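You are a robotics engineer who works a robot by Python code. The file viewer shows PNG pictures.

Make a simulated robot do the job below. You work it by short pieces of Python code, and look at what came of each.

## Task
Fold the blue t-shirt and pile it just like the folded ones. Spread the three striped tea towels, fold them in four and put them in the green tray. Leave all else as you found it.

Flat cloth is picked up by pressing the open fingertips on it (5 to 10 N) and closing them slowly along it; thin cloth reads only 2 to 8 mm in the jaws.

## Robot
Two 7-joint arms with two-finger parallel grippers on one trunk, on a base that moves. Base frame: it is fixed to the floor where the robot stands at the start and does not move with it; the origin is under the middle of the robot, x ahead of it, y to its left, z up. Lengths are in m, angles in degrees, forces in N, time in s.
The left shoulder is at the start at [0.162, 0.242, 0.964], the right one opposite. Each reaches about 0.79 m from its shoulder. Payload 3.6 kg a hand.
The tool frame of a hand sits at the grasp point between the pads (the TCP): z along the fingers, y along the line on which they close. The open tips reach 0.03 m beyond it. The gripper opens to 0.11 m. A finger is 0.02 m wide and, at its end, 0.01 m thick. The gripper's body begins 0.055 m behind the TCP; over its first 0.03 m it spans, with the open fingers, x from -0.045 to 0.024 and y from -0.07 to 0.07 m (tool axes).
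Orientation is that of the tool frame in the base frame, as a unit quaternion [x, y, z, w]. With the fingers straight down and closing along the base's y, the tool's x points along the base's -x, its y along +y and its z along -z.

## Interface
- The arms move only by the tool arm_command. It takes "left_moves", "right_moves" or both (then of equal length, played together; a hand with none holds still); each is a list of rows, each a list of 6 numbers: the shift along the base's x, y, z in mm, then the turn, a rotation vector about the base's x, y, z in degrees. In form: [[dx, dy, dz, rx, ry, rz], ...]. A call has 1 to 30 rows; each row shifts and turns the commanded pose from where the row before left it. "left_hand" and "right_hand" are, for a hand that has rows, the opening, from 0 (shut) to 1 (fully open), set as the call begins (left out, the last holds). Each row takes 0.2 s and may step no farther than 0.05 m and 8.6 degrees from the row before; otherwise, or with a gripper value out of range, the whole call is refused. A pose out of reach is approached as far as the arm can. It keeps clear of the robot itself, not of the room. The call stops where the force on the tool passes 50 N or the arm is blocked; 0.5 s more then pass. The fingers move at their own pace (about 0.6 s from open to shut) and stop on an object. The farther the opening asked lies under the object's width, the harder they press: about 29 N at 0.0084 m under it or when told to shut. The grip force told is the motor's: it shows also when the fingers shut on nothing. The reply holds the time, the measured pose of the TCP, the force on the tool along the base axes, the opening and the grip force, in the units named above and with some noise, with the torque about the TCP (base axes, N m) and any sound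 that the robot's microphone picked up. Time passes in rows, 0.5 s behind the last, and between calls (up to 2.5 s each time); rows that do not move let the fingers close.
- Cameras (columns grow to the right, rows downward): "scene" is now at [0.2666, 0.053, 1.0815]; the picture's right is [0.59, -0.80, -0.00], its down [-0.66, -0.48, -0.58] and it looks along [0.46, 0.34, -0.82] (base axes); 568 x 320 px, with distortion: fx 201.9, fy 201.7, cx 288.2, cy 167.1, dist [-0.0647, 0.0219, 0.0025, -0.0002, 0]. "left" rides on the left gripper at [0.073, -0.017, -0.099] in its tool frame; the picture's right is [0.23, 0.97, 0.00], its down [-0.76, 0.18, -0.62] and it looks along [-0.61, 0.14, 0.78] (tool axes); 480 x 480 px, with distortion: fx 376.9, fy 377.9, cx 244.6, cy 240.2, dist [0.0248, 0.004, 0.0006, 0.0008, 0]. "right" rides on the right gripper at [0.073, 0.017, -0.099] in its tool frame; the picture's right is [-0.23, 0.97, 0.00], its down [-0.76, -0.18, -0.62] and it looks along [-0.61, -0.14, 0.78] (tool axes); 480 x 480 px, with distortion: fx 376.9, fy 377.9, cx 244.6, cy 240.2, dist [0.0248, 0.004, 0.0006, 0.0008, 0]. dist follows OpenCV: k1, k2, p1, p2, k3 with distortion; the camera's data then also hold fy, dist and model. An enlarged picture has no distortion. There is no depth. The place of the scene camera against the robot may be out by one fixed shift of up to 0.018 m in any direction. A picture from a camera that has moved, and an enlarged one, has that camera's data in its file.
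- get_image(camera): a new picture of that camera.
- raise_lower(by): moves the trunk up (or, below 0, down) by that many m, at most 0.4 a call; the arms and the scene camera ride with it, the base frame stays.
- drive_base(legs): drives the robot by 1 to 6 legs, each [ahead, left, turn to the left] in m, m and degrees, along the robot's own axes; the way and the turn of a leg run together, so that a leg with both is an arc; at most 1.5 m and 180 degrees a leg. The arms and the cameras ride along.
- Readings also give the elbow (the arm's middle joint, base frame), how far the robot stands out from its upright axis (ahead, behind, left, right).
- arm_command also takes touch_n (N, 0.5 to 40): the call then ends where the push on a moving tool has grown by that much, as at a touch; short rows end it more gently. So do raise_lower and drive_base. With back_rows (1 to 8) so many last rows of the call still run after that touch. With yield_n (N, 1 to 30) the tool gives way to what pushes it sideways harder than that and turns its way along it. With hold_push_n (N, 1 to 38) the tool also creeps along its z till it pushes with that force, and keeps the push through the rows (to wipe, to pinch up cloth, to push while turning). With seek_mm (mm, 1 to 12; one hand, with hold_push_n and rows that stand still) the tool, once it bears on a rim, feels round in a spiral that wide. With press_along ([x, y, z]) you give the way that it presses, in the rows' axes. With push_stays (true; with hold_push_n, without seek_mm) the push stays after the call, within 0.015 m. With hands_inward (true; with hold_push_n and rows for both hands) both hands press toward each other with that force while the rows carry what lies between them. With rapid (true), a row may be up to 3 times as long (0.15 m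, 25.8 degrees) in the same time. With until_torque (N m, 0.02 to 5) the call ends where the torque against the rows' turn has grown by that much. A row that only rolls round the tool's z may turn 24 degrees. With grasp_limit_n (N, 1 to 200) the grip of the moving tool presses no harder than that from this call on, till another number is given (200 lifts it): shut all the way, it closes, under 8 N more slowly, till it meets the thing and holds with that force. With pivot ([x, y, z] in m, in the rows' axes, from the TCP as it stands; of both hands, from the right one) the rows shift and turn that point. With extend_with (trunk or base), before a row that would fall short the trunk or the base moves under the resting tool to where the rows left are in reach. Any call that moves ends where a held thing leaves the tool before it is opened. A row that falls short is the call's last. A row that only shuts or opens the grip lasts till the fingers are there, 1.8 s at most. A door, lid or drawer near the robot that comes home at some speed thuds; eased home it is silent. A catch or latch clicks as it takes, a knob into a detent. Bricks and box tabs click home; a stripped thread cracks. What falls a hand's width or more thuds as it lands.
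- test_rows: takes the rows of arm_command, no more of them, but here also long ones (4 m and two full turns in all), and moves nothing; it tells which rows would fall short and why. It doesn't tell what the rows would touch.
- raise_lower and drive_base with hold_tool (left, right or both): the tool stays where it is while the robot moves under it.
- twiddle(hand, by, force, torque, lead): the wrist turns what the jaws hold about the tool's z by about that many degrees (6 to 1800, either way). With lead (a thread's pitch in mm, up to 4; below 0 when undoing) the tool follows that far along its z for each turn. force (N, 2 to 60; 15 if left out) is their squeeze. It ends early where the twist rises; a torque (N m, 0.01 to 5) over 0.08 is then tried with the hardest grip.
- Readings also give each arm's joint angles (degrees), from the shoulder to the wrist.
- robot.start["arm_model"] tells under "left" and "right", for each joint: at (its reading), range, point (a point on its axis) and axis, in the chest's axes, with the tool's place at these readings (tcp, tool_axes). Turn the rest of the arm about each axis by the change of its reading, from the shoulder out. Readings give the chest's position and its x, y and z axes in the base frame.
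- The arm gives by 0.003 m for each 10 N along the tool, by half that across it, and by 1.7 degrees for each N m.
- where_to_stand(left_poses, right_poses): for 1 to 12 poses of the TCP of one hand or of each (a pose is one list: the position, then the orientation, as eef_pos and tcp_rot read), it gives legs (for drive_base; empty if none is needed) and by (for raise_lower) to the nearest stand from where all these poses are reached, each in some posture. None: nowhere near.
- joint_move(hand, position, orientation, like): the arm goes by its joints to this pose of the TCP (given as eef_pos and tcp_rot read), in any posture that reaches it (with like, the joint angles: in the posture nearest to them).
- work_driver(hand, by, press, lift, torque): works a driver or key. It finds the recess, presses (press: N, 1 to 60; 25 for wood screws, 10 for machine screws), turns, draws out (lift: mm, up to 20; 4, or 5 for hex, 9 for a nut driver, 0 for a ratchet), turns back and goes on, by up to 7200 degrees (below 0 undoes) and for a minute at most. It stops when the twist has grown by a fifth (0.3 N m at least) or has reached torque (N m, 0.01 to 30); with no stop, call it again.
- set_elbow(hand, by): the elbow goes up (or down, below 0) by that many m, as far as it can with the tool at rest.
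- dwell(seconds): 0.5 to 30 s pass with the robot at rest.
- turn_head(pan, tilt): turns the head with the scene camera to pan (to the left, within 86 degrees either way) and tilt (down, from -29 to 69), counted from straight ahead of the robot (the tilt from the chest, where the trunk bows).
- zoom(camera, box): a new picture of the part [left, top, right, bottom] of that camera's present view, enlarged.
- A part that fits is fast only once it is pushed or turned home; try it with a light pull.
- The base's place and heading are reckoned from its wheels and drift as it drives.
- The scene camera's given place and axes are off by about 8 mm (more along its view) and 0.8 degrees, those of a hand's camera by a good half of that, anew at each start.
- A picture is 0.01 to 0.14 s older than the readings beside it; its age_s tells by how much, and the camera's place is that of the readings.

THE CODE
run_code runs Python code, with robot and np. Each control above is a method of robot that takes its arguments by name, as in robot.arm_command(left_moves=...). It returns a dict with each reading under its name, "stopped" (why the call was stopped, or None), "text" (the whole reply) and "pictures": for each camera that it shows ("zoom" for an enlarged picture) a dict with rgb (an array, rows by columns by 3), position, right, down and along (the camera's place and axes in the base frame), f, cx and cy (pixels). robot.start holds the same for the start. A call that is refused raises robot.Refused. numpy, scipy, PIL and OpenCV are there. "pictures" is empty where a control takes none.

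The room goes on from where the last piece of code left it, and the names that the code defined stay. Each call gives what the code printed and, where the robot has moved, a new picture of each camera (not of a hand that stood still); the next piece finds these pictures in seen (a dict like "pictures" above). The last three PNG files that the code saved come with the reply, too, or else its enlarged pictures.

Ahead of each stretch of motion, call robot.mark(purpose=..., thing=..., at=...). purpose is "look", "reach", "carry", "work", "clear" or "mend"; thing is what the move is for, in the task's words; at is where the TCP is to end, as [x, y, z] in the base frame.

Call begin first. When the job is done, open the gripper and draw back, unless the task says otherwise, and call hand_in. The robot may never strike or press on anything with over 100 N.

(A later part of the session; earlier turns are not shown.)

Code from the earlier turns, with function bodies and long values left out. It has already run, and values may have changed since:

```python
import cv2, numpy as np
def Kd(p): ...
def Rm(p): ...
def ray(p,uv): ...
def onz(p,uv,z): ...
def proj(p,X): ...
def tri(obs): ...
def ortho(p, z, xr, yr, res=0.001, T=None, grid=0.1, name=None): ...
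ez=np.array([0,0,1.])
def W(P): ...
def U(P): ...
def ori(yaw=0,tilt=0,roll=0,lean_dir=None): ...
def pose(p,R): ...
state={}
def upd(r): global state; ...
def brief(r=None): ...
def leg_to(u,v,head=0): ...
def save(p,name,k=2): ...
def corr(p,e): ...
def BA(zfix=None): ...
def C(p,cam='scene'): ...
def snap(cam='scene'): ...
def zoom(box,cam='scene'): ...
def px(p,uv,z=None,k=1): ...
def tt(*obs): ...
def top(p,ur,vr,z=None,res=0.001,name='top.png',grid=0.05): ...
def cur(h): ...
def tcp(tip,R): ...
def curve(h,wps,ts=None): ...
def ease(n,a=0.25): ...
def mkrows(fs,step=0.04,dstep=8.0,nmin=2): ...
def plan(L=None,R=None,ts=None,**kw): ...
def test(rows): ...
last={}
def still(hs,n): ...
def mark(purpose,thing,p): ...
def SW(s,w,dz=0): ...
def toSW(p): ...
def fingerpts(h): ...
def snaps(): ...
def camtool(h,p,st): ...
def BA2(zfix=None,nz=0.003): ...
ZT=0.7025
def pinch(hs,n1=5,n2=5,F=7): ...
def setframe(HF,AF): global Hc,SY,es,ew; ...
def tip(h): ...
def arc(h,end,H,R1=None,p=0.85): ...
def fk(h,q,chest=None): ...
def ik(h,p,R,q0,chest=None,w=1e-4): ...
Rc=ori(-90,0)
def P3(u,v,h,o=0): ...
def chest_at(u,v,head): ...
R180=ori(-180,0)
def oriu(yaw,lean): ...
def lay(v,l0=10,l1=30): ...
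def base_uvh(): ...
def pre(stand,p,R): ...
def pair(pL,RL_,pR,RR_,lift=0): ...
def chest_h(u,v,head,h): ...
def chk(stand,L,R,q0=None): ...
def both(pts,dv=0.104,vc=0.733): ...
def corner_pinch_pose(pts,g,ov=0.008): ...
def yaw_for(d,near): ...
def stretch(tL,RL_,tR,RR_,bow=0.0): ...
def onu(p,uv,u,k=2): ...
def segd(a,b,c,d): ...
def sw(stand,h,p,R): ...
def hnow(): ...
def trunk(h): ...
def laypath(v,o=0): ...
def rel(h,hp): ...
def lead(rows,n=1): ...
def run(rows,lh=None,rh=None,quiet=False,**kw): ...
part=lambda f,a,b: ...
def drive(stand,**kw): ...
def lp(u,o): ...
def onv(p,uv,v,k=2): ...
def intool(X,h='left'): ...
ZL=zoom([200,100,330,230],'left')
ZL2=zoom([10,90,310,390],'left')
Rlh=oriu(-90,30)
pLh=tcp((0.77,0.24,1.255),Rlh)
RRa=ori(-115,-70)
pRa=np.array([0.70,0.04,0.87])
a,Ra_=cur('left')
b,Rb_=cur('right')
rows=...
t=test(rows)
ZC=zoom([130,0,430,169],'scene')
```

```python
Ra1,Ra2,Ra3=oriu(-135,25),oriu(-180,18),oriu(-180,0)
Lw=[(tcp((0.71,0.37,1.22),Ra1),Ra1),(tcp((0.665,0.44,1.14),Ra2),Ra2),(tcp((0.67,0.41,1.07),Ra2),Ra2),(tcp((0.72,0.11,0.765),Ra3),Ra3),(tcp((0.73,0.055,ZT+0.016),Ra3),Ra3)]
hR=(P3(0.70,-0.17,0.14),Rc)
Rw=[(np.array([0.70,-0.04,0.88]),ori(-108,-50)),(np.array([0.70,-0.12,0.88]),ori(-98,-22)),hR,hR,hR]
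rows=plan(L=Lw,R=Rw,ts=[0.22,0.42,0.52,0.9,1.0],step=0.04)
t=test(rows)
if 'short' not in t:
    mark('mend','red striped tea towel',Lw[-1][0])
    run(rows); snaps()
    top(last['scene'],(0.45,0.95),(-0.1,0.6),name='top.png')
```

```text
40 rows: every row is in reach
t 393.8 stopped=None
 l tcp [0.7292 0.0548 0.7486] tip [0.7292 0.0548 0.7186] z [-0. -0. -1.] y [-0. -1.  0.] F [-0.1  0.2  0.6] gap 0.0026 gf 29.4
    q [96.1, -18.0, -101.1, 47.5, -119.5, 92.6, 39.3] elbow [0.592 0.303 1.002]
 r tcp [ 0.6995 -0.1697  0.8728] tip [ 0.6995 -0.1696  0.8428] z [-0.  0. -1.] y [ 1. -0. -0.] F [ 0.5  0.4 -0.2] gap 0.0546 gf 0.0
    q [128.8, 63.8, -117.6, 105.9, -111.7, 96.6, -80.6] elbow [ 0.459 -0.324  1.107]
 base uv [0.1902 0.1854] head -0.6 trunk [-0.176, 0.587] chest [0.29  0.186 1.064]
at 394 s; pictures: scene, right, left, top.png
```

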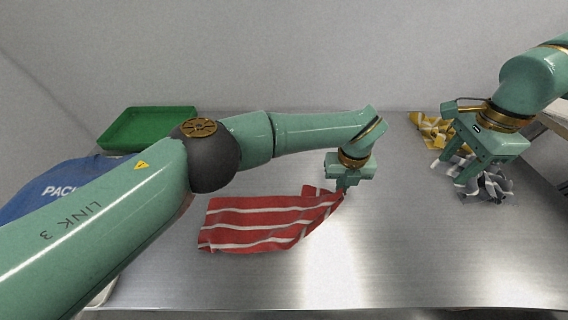

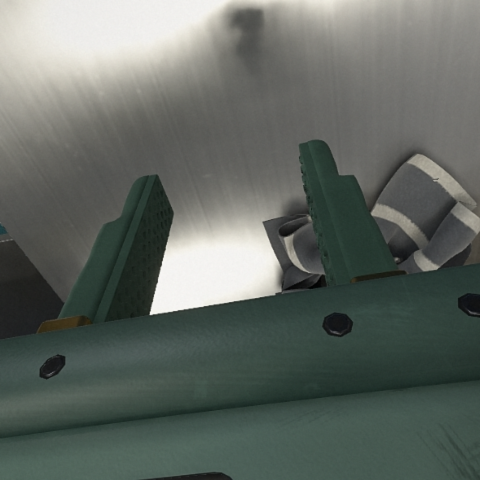

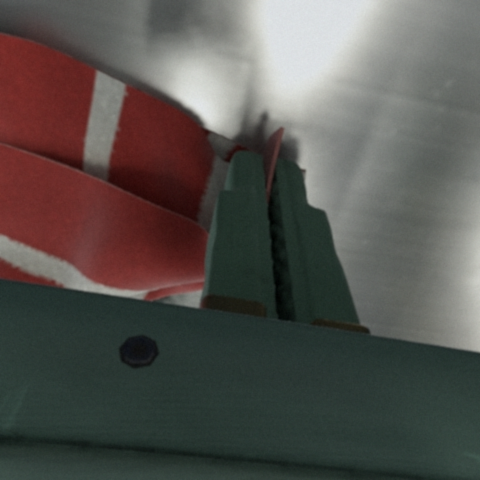

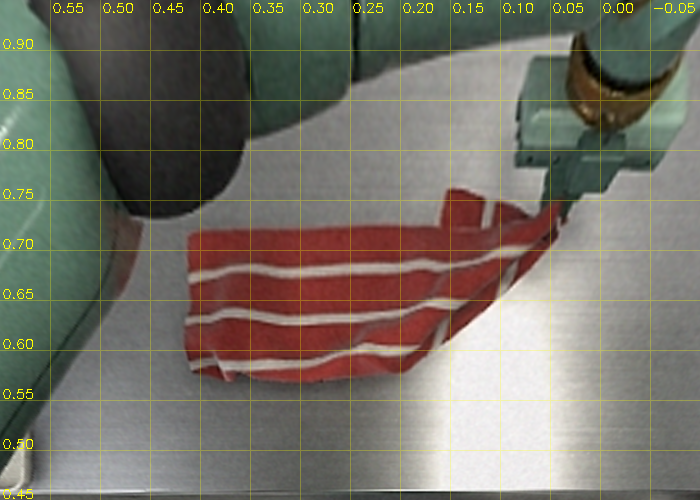

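```python
hL=(P3(0.70,0.395,0.085),Rc); hR=(P3(0.71,0.035,0.085),Rc)
a=cur('left')[0]
rows=plan(L=[(a+np.array([0,-0.022,0.006]),R180),(a+np.array([0,-0.025,0.06]),R180),(P3(0.71,0.22,0.105),ori(-140)),hL],
          R=[(cur('right')[0],Rc),(cur('right')[0],Rc),(P3(0.705,-0.08,0.12),Rc),hR],ts=[0.12,0.28,0.66,1.0],step=0.04)
t=test(rows)
if 'short' not in t:
    mark('mend','red striped tea towel',hL[0])
    run(lead(rows),lh=0.42,rh=0.42); snaps()
    top(last['scene'],(0.45,0.95),(-0.1,0.6),name='top.png')
    save(last['left'],'l.png',2); save(last['right'],'r.png',2)
```

```text
23 rows: every row is in reach
t 399.3 stopped=None
 l tcp [0.6997 0.3955 0.817 ] tip [0.6998 0.3955 0.787 ] z [ 0. -0. -1.] y [ 1. -0.  0.] F [ 0.4 -0.2  0.1] gap 0.0463 gf 0.1
    q [88.7, 46.9, -77.1, 110.0, -139.6, 115.2, 113.6] elbow [0.538 0.635 0.993]
 r tcp [0.71   0.0353 0.8165] tip [0.71   0.0352 0.7865] z [-0. -0. -1.] y [ 1.  0. -0.] F [ 0.6  0.4 -0.2] gap 0.0465 gf 0.2
    q [114.7, 34.2, -110.2, 104.0, -112.3, 87.5, -48.0] elbow [ 0.578 -0.209  1.088]
 base uv [0.1902 0.1854] head -0.6 trunk [-0.176, 0.587] chest [0.291 0.187 1.063]
at 399 s; pictures: scene, right, left, top.png, l.png, r.png
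```

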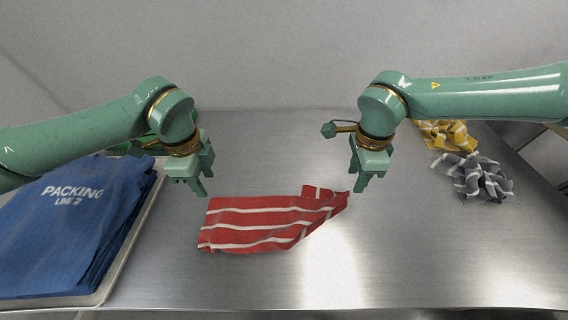

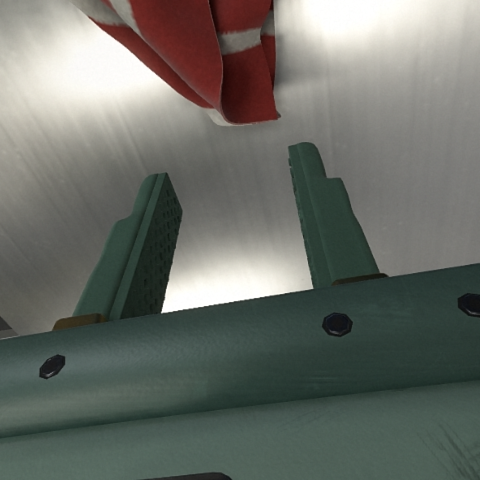

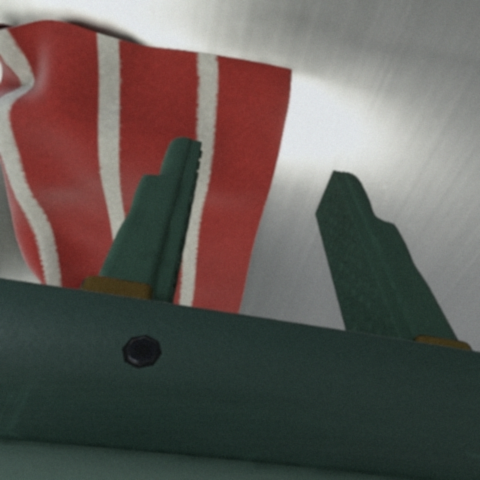

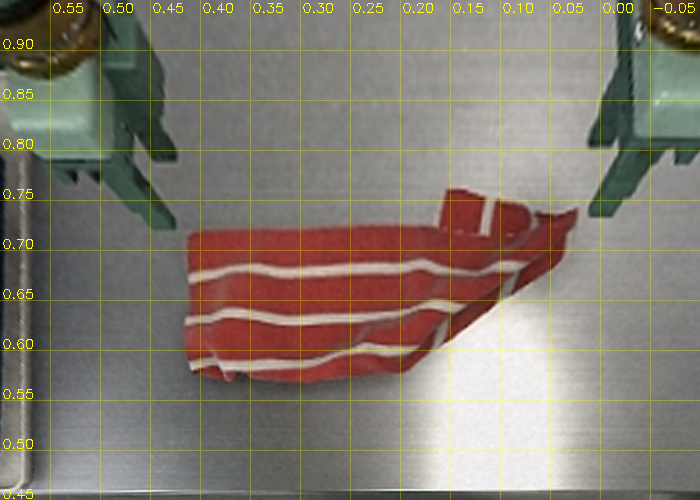

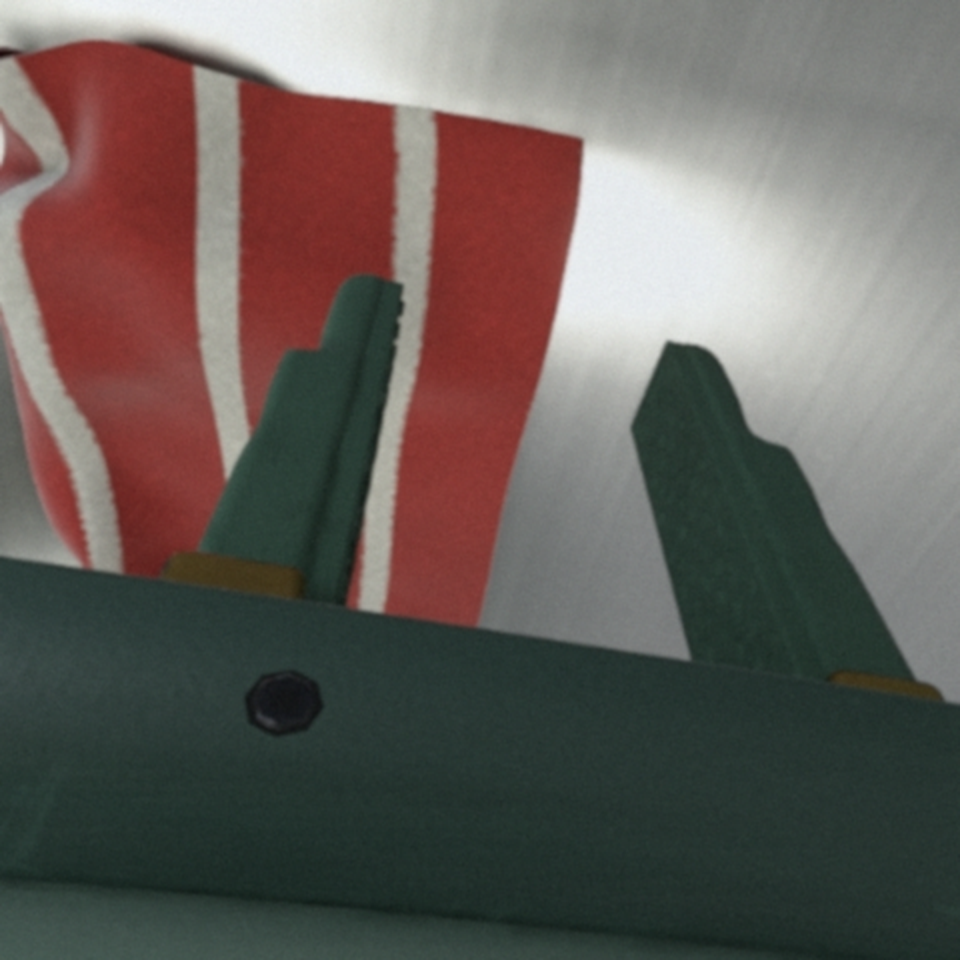

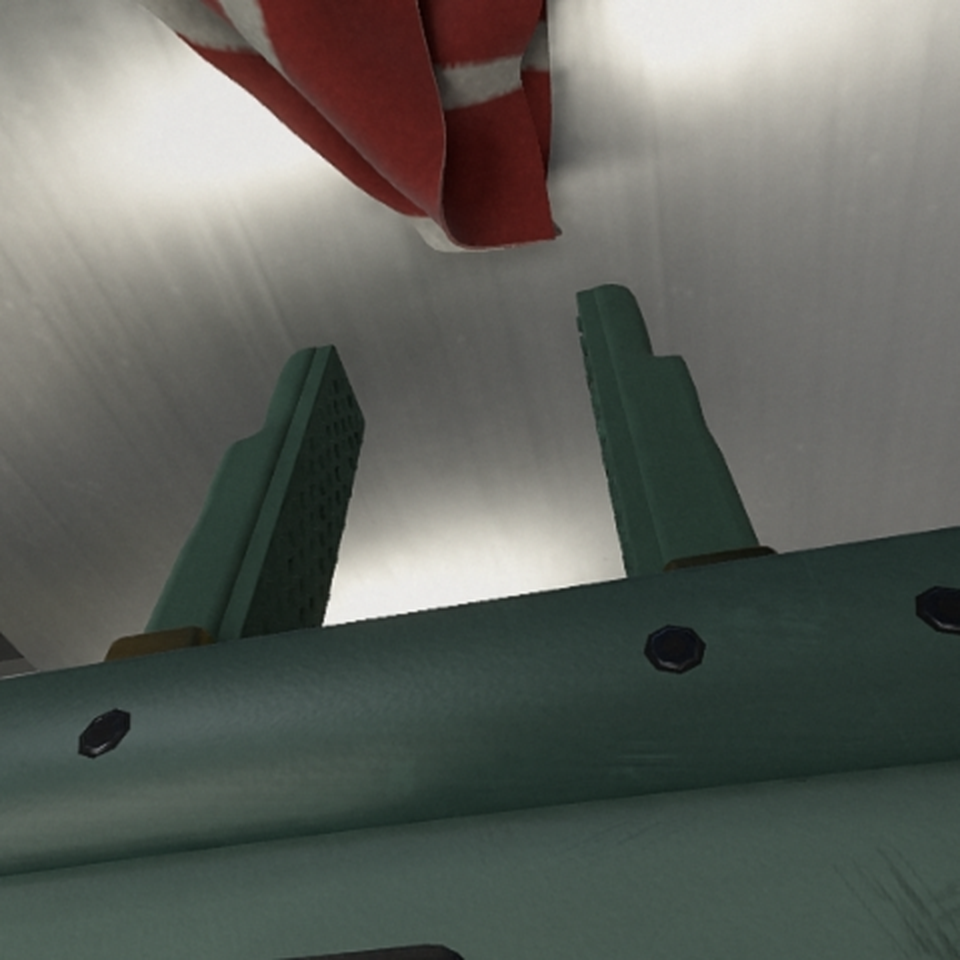

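```python
ZR=zoom([140,0,300,160],'right'); save(ZR,'ZR.png',2)
ZC=zoom([295,178,365,218],'scene'); save(ZC,'ZC.png',2)
top(last['left'],(0.62,0.76),(0.31,0.45),res=0.0002,name='tl.png',grid=0.01,z=ZT+0.002)
```

```text
at 399 s; pictures: ZR.png, ZC.png, tl.png
```

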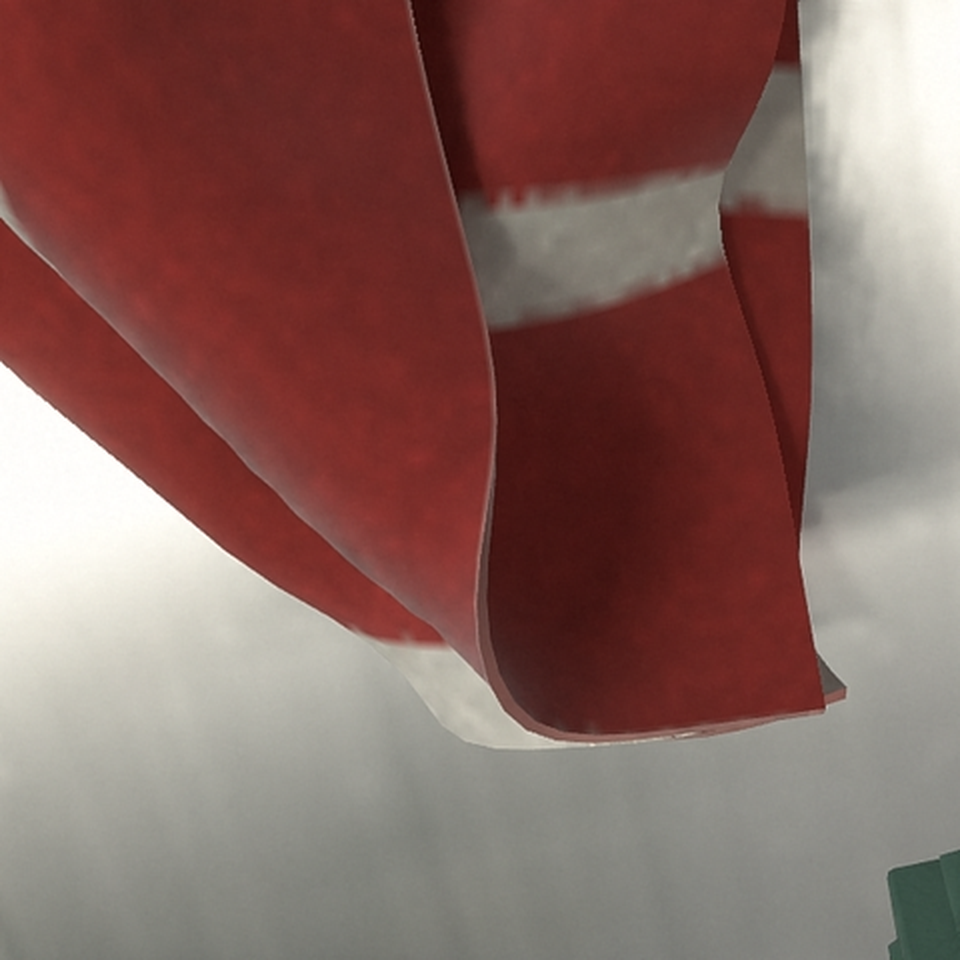

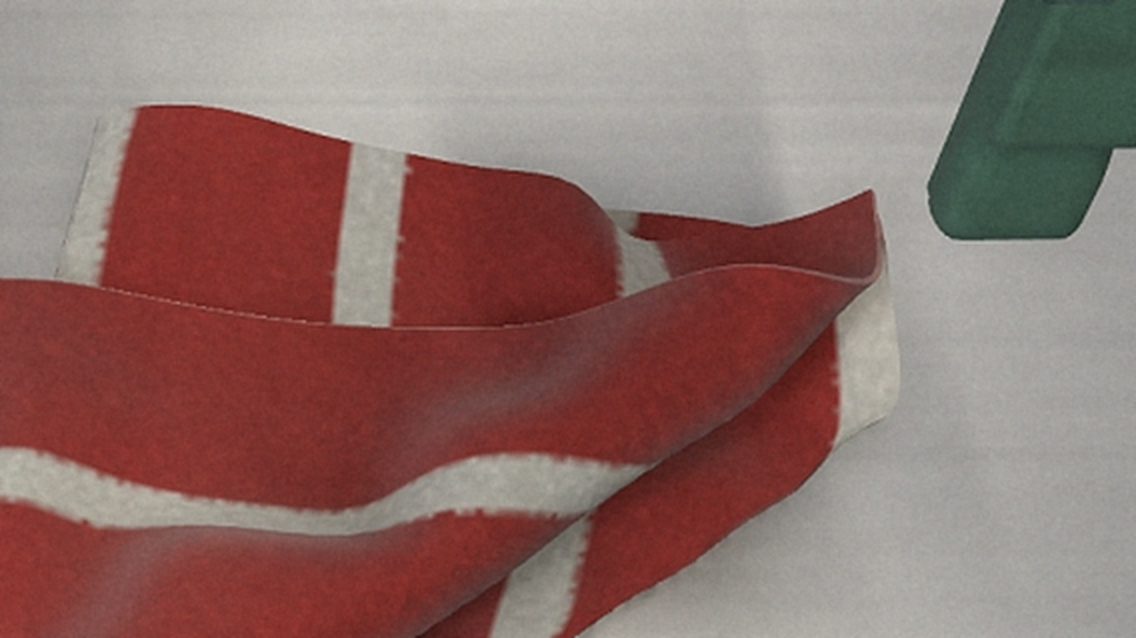

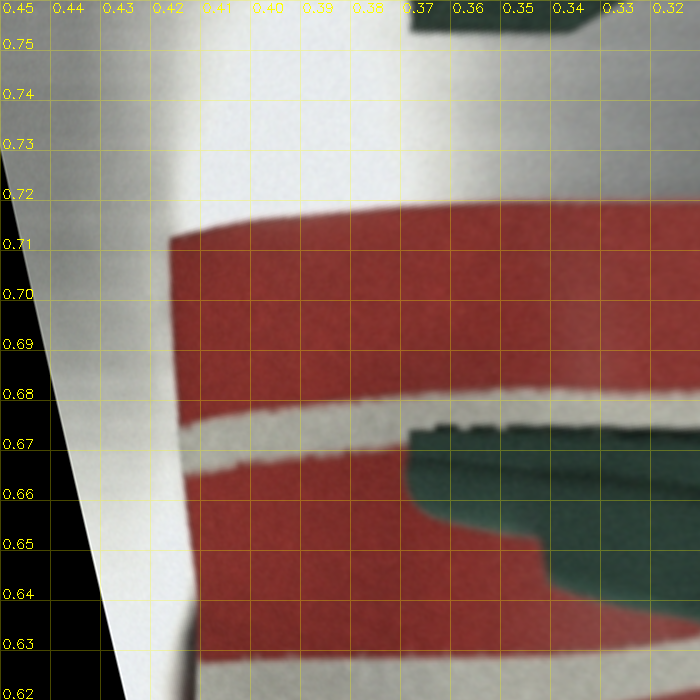

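```python
for n,a_,b_ in [('corner',(826,710),(872,190)),('curl',(492,680),(862,283)),('curl2',(560,738),(879,262)),('top',(495,420),(750,264)),('top2',(478,590),(820,273)),('edge',(455,200),(620,297)),('white',(440,722),(897,395))]:
    X,res=tt((ZR,a_,2),(ZC,b_,2)); print(n,X.round(4),res.round(4))
def epi(pa,uva,pb,pts,k=2):
    """the point of polyline pts in pb that fits the ray uva of pa best"""
    best=None;pts=np.array(pts,float)
    for i in range(len(pts)-1):
        for s in np.linspace(0,1,40):
            q=pts[i]*(1-s)+pts[i+1]*s;X,res=tt((pa,uva,k),(pb,q,k))
            if best is None or res[0]<best[1]: best=(X,res[0],q)
    return best[0].round(4),round(best[1],4),best[2].round()
edge=[(872,190),(880,250),(872,280),(850,281),(800,268),(750,264),(700,272),(620,297),(550,320),(480,327),(330,322)]
for uv in [(700,728),(560,738),(492,680),(478,590),(495,420),(480,300),(455,200),(412,0)]: print(uv,epi(ZR,uv,ZC,edge))
```

```text
corner [0.7317 0.0274 0.7174] [0.0008 0.0008]
curl [0.7047 0.0391 0.7299] [0.0026 0.0026]
curl2 [0.7091 0.0341 0.7296] [0.0015 0.0015]
top [0.7097 0.0576 0.7283] [0.0037 0.0037]
top2 [0.7056 0.0467 0.7316] [0.0031 0.0031]
edge [0.7099 0.0745 0.7181] [0.0008 0.0008]
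white [0.6958 0.0295 0.7089] [0.002 0.002]
(700, 728) (array([0.7199, 0.027 , 0.712 ]), np.float64(0.0), array([876., 265.]))
(560, 738) (array([0.7086, 0.034 , 0.7253]), np.float64(0.0), array([866., 280.]))
(492, 680) (array([0.7052, 0.0429, 0.7326]), np.float64(0.0), array([826., 275.]))
(478, 590) (array([0.7061, 0.0506, 0.7337]), np.float64(0.0), array([779., 266.]))
(495, 420) (array([0.7099, 0.0608, 0.7263]), np.float64(0.0), array([705., 271.]))
(480, 300) (array([0.7104, 0.0685, 0.7206]), np.float64(0.0), array([653., 287.]))
(455, 200) (array([0.7099, 0.0751, 0.7171]), np.float64(0.0), array([611., 300.]))
(412, 0) (array([0.7096, 0.0881, 0.7105]), np.float64(0.0), array([528., 322.]))
at 399 s; pictures: none, as the robot has not moved
```

```python
g=0.046
pL=P3(0.714-0.008-g/2,0.403,0.005,0.002); RRw=ori(-80); pR=P3(0.705,0.043,0.0125)
rows=plan(L=[(pL+0.035*ez,Rc),(pL,Rc)],R=[(pR+0.035*ez,RRw),(pR,RRw)],step=0.022)
t=test(rows)
if 'short' not in t:
    mark('mend','red striped tea towel',pR)
    run(rows,lh=g/0.11,rh=0.24,quiet=True)
    ZR=zoom([130,60,330,260],'right'); save(ZR,'ZR.png',2)
    ZC=zoom([295,178,365,218],'scene'); save(ZC,'ZC.png',2)
```

```text
5 rows: every row is in reach
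at 401 s; pictures: scene, right, left, ZR.png, ZC.png
```

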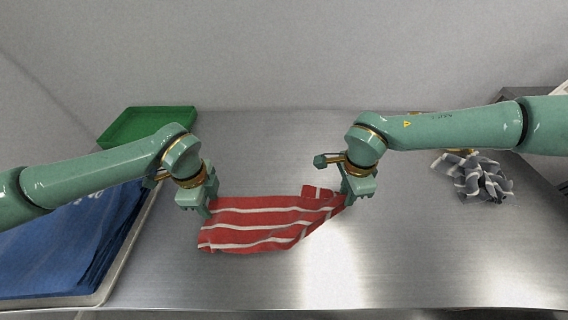

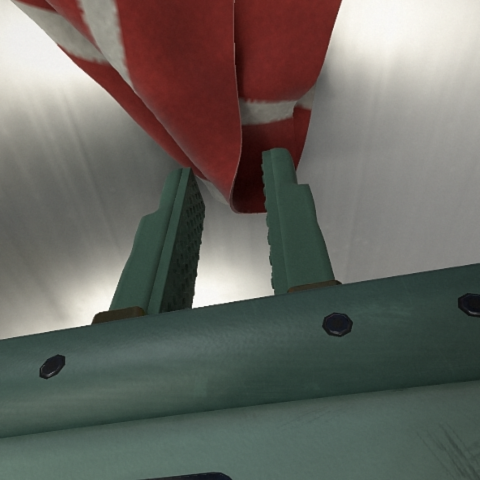

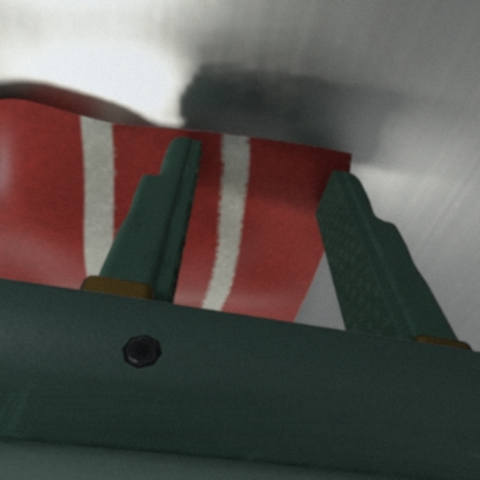

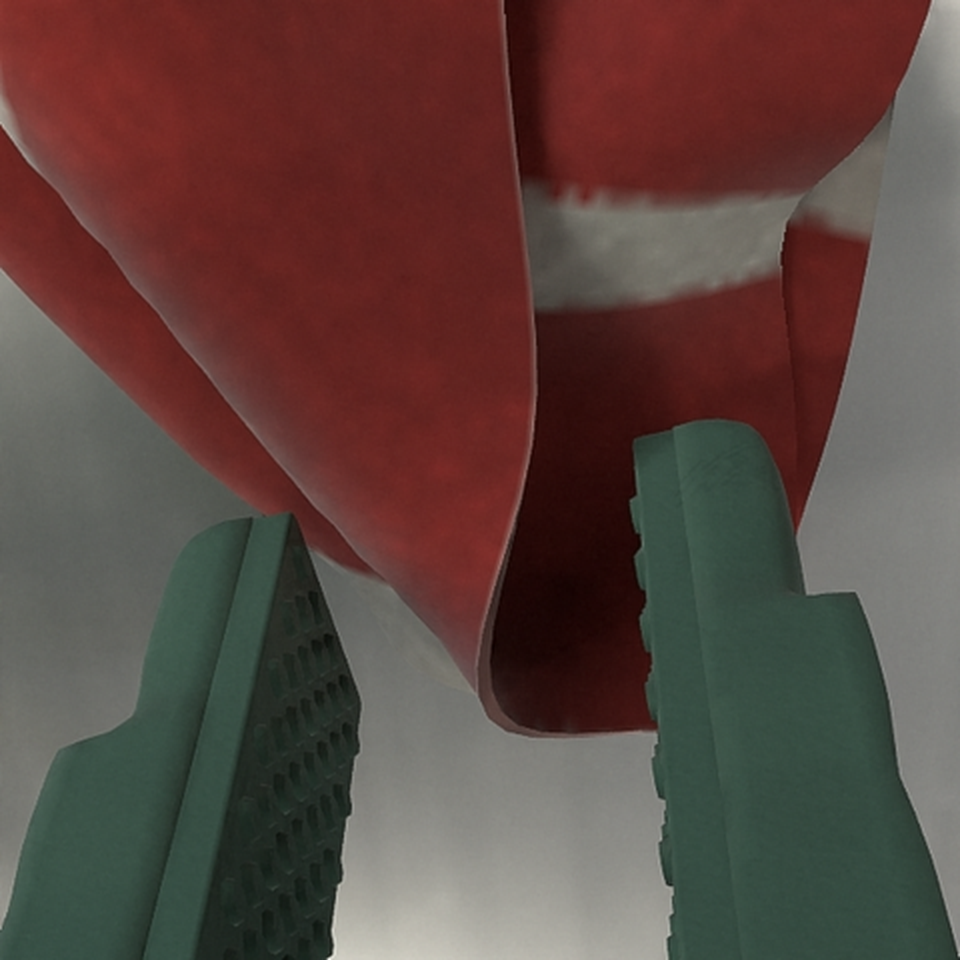

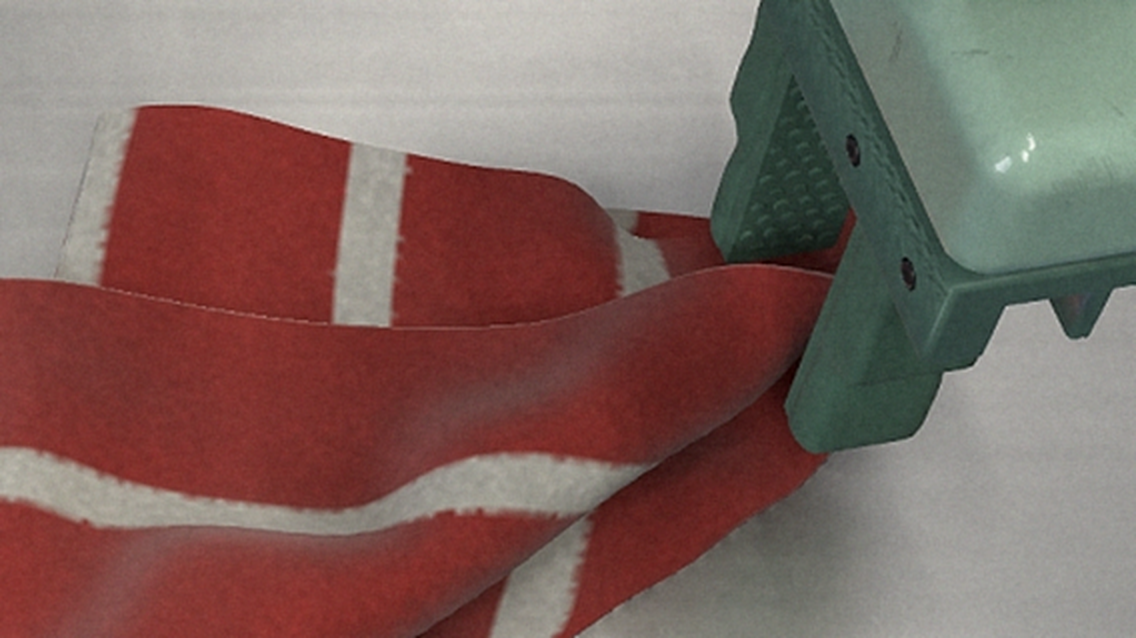

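```python
run(still(['right'],3),rh=0,grasp_limit_n=25,quiet=True)
pinch(['left'],4,4)
Rn=oriu(-90,0)
rows=plan(L=[(cur('left')[0]+0.06*ez,Rn),(P3(0.58,0.384,0.325),Rn)],R=[(cur('right')[0]+0.055*ez,ori(-84)),(P3(0.58,0.024,0.325),Rn)],step=0.04)
t=test(rows)
if 'short' not in t and state['left_finger_gap']>0.001 and state['right_finger_gap']>0.001:
    mark('mend','red striped tea towel',P3(0.58,0.384,0.325))
    run(rows); snaps(); save(last['scene'],'s.png',2)
```

```text
push [([0.7, 0.4, 6.9], 0.733)]
t 405.5 stopped=None
 l tcp [0.6834 0.4022 0.7333] tip [0.6834 0.4022 0.7033] z [-0.  0. -1.] y [ 1. -0. -0.] F [0.8 0.5 6.4] gap 0.0023 gf 29.3
    q [77.4, 47.6, -78.4, 108.8, -144.2, 104.9, 117.1] elbow [0.518 0.638 0.951]
 r tcp [0.7043 0.0435 0.7454] tip [0.7044 0.0433 0.7154] z [ 0.   -0.01 -1.  ] y [0.99 0.17 0.  ] F [ 0.7  0.5 -0.1] gap 0.0018 gf 28.9
    q [106.9, 31.2, -113.4, 101.3, -117.2, 79.9, -52.1] elbow [ 0.587 -0.195  1.049]
 base uv [0.1902 0.1854] head -0.6 trunk [-0.176, 0.587] chest [0.29  0.187 1.063]
12 rows: every row is in reach
t 408.4 stopped=None
 l tcp [0.5795 0.385  1.0537] tip [0.5795 0.3849 1.0237] z [-0. -0. -1.] y [ 1. -0. -0.] F [ 0.4 -0.3 -0.1] gap 0.0023 gf 28.7
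    q [120.6, 48.8, -65.7, 124.9, -118.7, 145.6, 116.0] elbow [0.529 0.643 1.124]
 r tcp [0.581  0.0235 1.0578] tip [0.581  0.0236 1.0278] z [-0.  0. -1.] y [ 1.  0. -0.] F [ 0.7  0.4 -0.3] gap 0.0018 gf 28.9
    q [146.1, 43.8, -95.3, 121.9, -92.0, 115.1, -50.8] elbow [ 0.497 -0.251  1.211]
 base uv [0.1902 0.1854] head -0.6 trunk [-0.176, 0.587] chest [0.291 0.187 1.062]
at 408 s; pictures: scene, right, left, s.png
```

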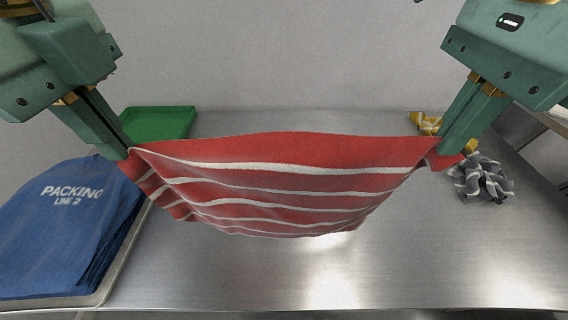

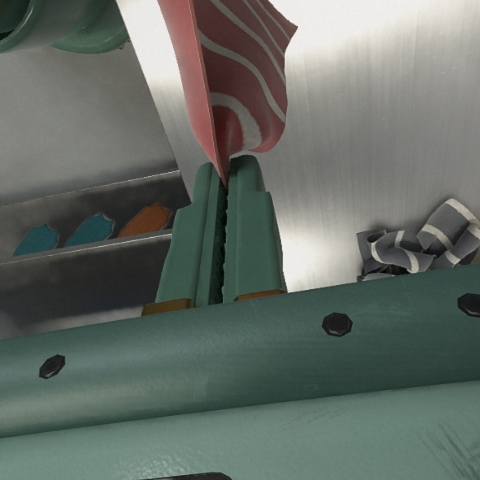

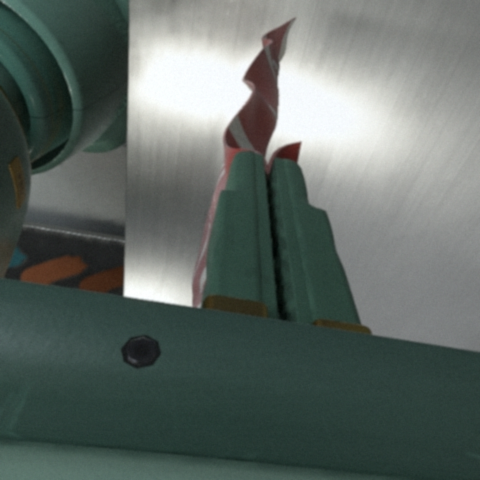

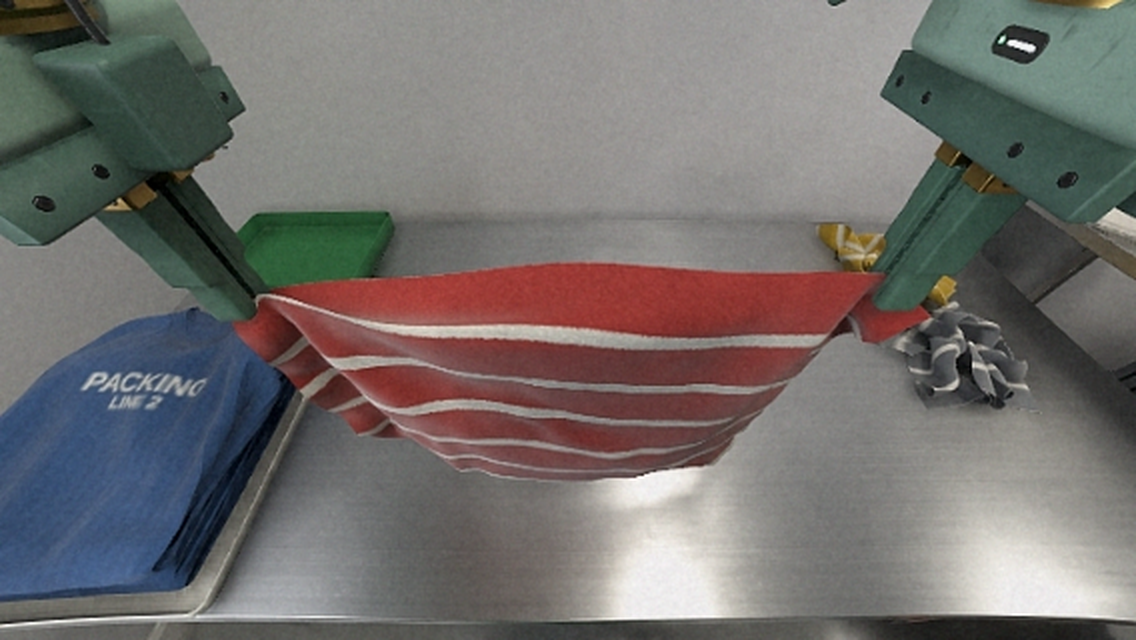

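```python
snaps()
ZC=zoom([100,120,480,260],'scene'); save(ZC,'ZC.png',2)
ZR=zoom([150,0,350,200],'right'); save(ZR,'ZR.png',2)
print(tt((last['scene'],(357,231),1),(last['right'],(298,28),1)), tt((last['scene'],(179,217),1),(last['left'],(296,18),1)))
```

```text
(array([ 0.6453, -0.0003,  0.6387]), array([0.0037, 0.0037])) (array([0.6056, 0.4139, 0.8122]), array([0.0011, 0.0011]))
at 411 s; pictures: ZC.png, ZR.png
```

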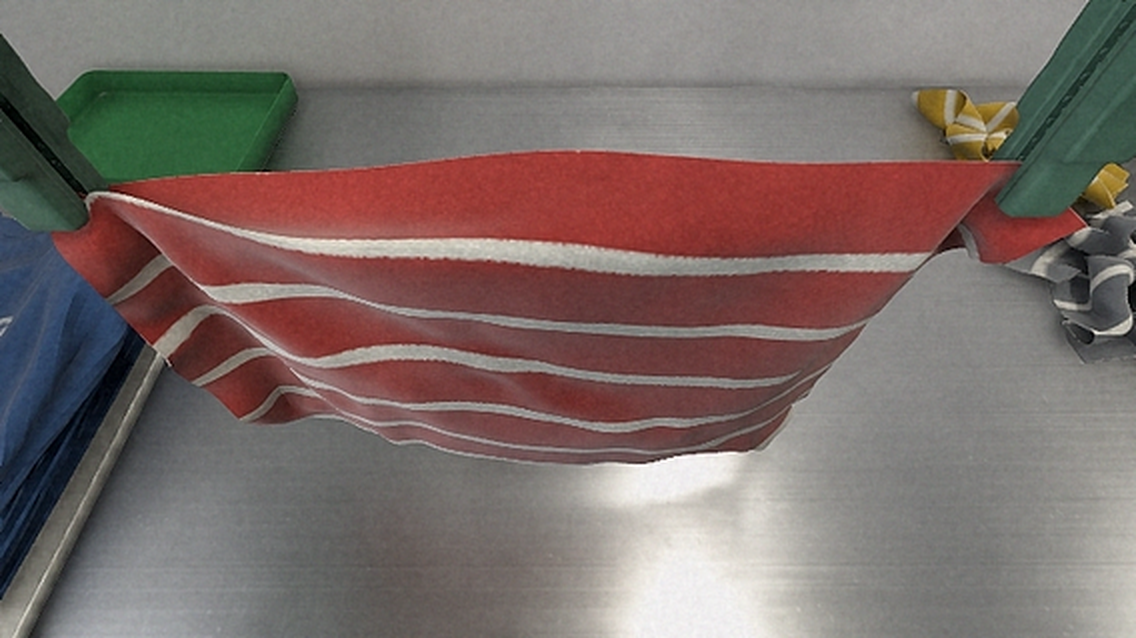

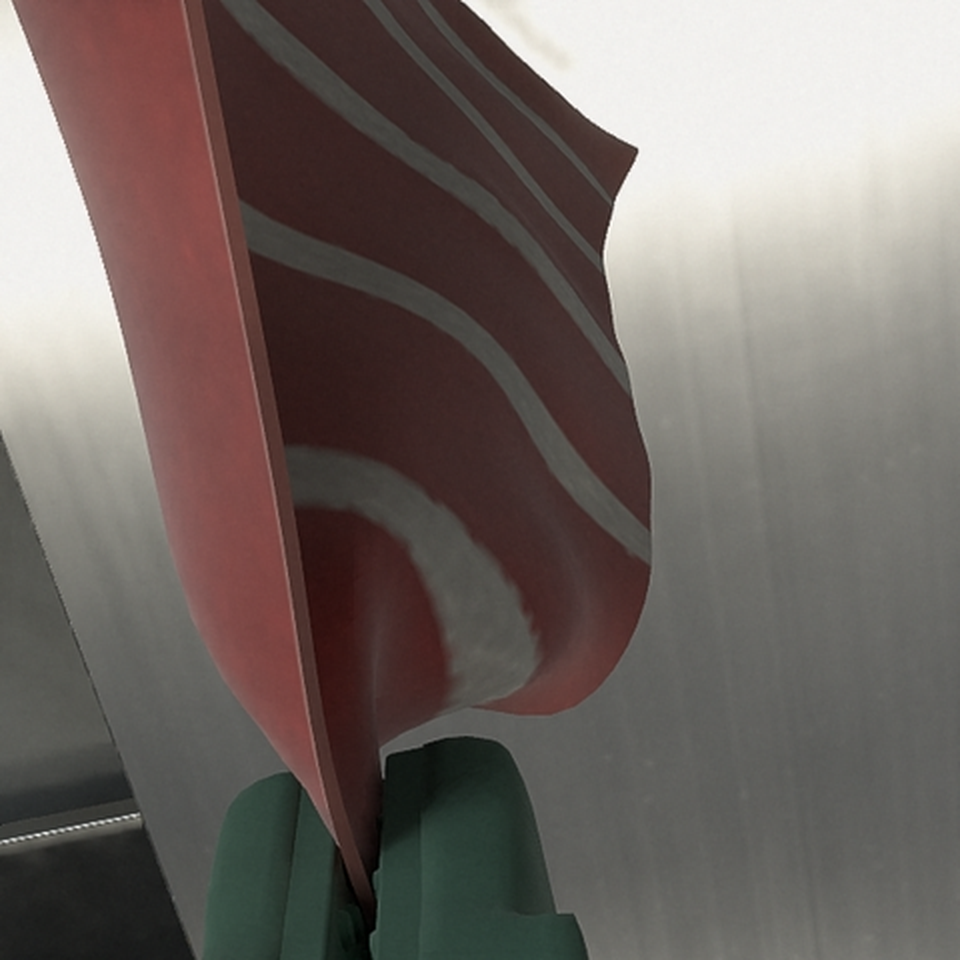

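```python
Lw=[(P3(0.53,0.386,0.262),Rn),(P3(0.55,0.386,0.222),Rn),(P3(0.73,0.386,0.045),Rn),(P3(0.775,0.386,0.012,0.002),Rn)]
Rw=[(P3(0.53,0.023,0.29),Rn),(P3(0.55,0.023,0.25),Rn),(P3(0.75,0.023,0.05),Rn),(P3(0.803,0.023,0.012),Rn)]
rows=plan(L=Lw,R=Rw,ts=[0.22,0.34,0.85,1.0],step=0.033)
t=test(rows)
if 'short' not in t:
    mark('work','red striped tea towel',Lw[-1][0])
    run(rows); snaps()
    top(last['scene'],(0.45,0.95),(-0.1,0.5),name='top.png')
```

```text
23 rows: every row is in reach
t 416.6 stopped=None
 l tcp [0.775  0.3859 0.7471] tip [0.775  0.3861 0.7171] z [ 0.    0.01 -1.  ] y [1.   0.01 0.  ] F [ 0.1 -0.1  0.2] gap 0.0023 gf 29.2
    q [85.1, 35.7, -79.3, 86.0, -140.5, 105.2, 106.8] elbow [0.566 0.585 0.962]
 r tcp [0.8025 0.0232 0.7439] tip [0.8025 0.0232 0.7139] z [-0. -0. -1.] y [ 1. -0. -0.] F [0.5 0.5 0.1] gap 0.0018 gf 29.2
    q [105.6, 23.9, -112.5, 74.0, -107.1, 80.4, -64.0] elbow [ 0.604 -0.158  1.04 ]
 base uv [0.1902 0.1854] head -0.6 trunk [-0.176, 0.587] chest [0.291 0.187 1.061]
at 417 s; pictures: scene, right, left, top.png
```

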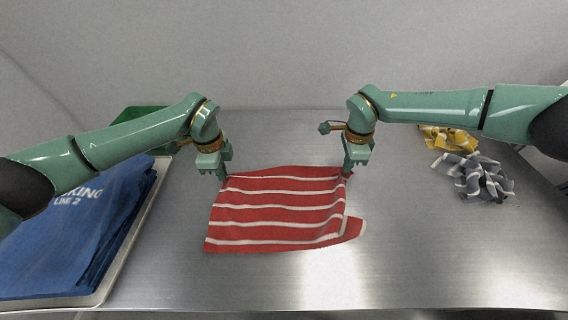

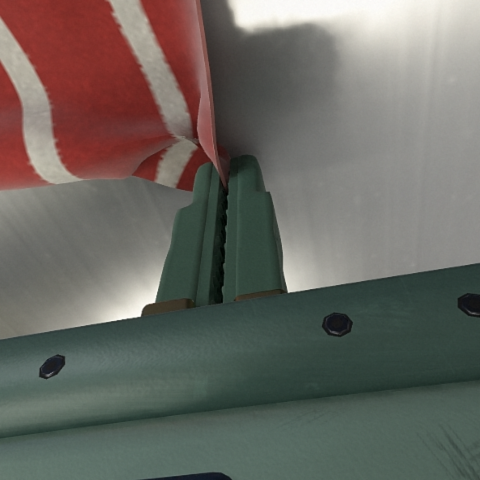

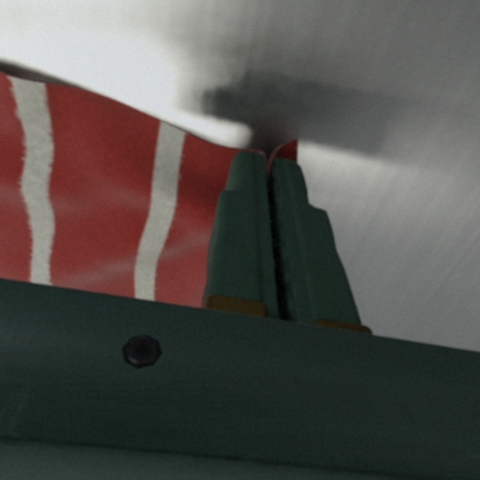

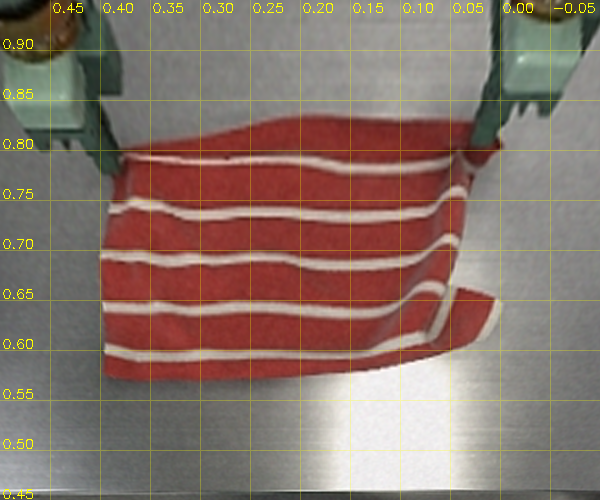

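```python
R25=oriu(-90,25)
Lw=[(P3(0.80,0.386,0.10),oriu(-90,8)),(tcp((0.91,0.386,ZT+0.285),R25),R25)]
Rw=[(P3(0.82,0.023,0.11),oriu(-90,8)),(tcp((0.91,0.023,ZT+0.312),R25),R25)]
rows=plan(L=Lw,R=Rw,step=0.04)
t=test(rows)
if 'short' not in t:
    mark('mend','red striped tea towel',Lw[-1][0])
    run(rows); snaps()
    ZC=zoom([170,30,410,165],'scene'); save(ZC,'ZC.png',2)
```

```text
10 rows: every row is in reach
t 419.1 stopped=None
 l tcp [0.8976 0.3856 1.0141] tip [0.9102 0.3855 0.9869] z [ 0.42 -0.01 -0.91] y [ 0.91 -0.01  0.42] F [ 0.4 -0.1  0.2] gap 0.0023 gf 29.2
    q [112.7, 28.6, -74.9, 70.5, -142.4, 109.4, 94.7] elbow [0.597 0.551 1.094]
 r tcp [0.8978 0.0228 1.0423] tip [0.9103 0.0229 1.015 ] z [ 0.42  0.   -0.91] y [ 0.91 -0.01  0.42] F [ 0.5  0.5 -0.1] gap 0.0018 gf 29.1
    q [132.3, 21.1, -106.5, 64.3, -108.2, 90.3, -74.8] elbow [ 0.582 -0.143  1.18 ]
 base uv [0.1902 0.1854] head -0.6 trunk [-0.176, 0.587] chest [0.292 0.187 1.061]
at 419 s; pictures: scene, right, left, ZC.png
```

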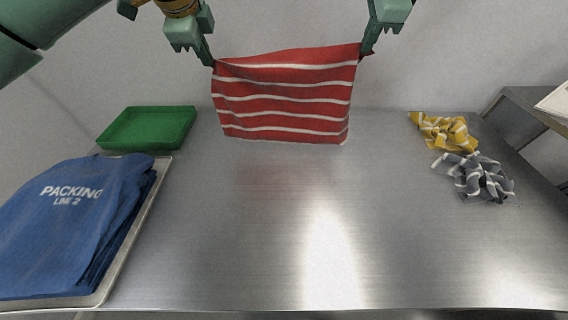

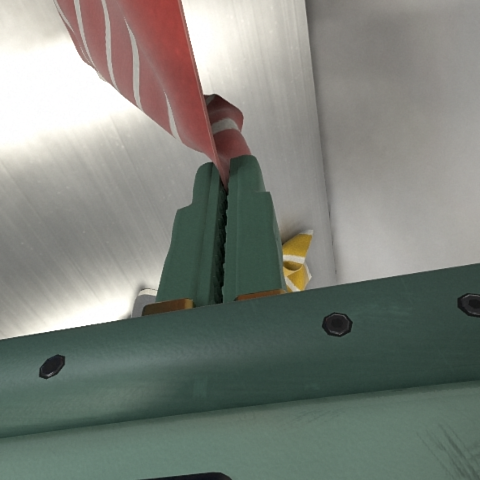

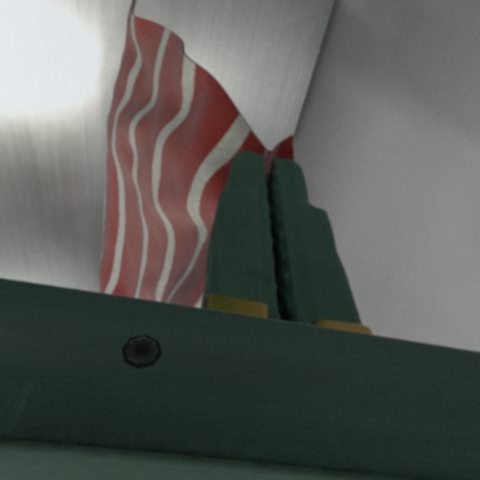

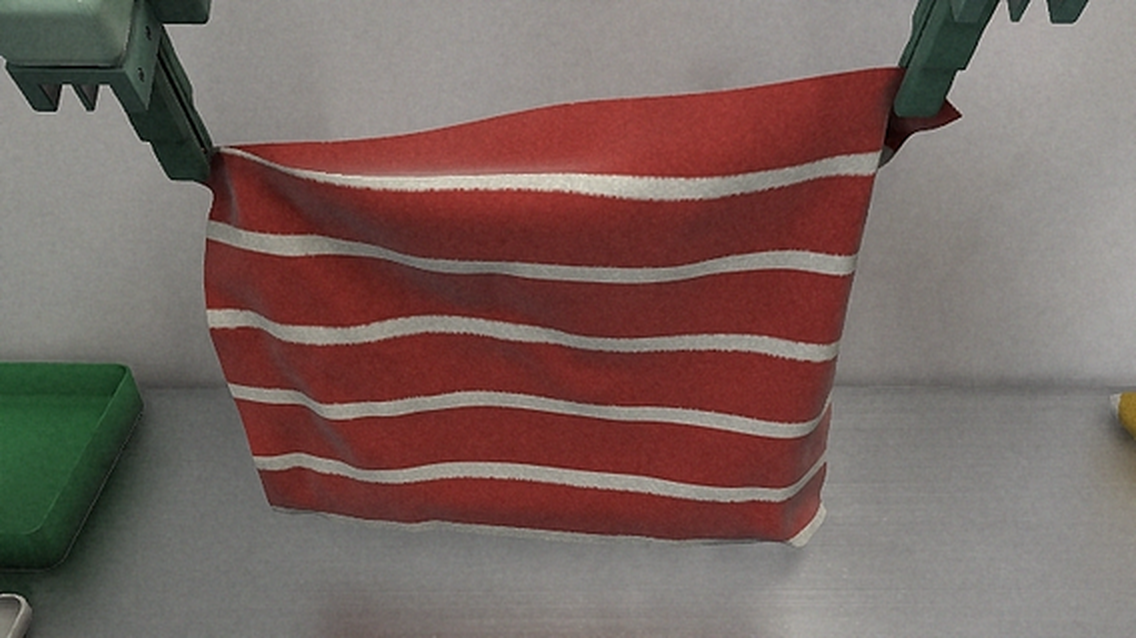

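```python
snaps()
ZC=zoom([170,30,410,165],'scene'); save(ZC,'ZC.png',2)
ZR=zoom([100,0,320,220],'right'); save(ZR,'ZR.png',2)
for uv in [(270,505),(540,532),(795,545)]: print(onu(ZC,uv,0.90).round(3))
```

```text
[0.9   0.393 0.768]
[0.9   0.208 0.742]
[0.9   0.026 0.729]
at 422 s; pictures: ZC.png, ZR.png
```

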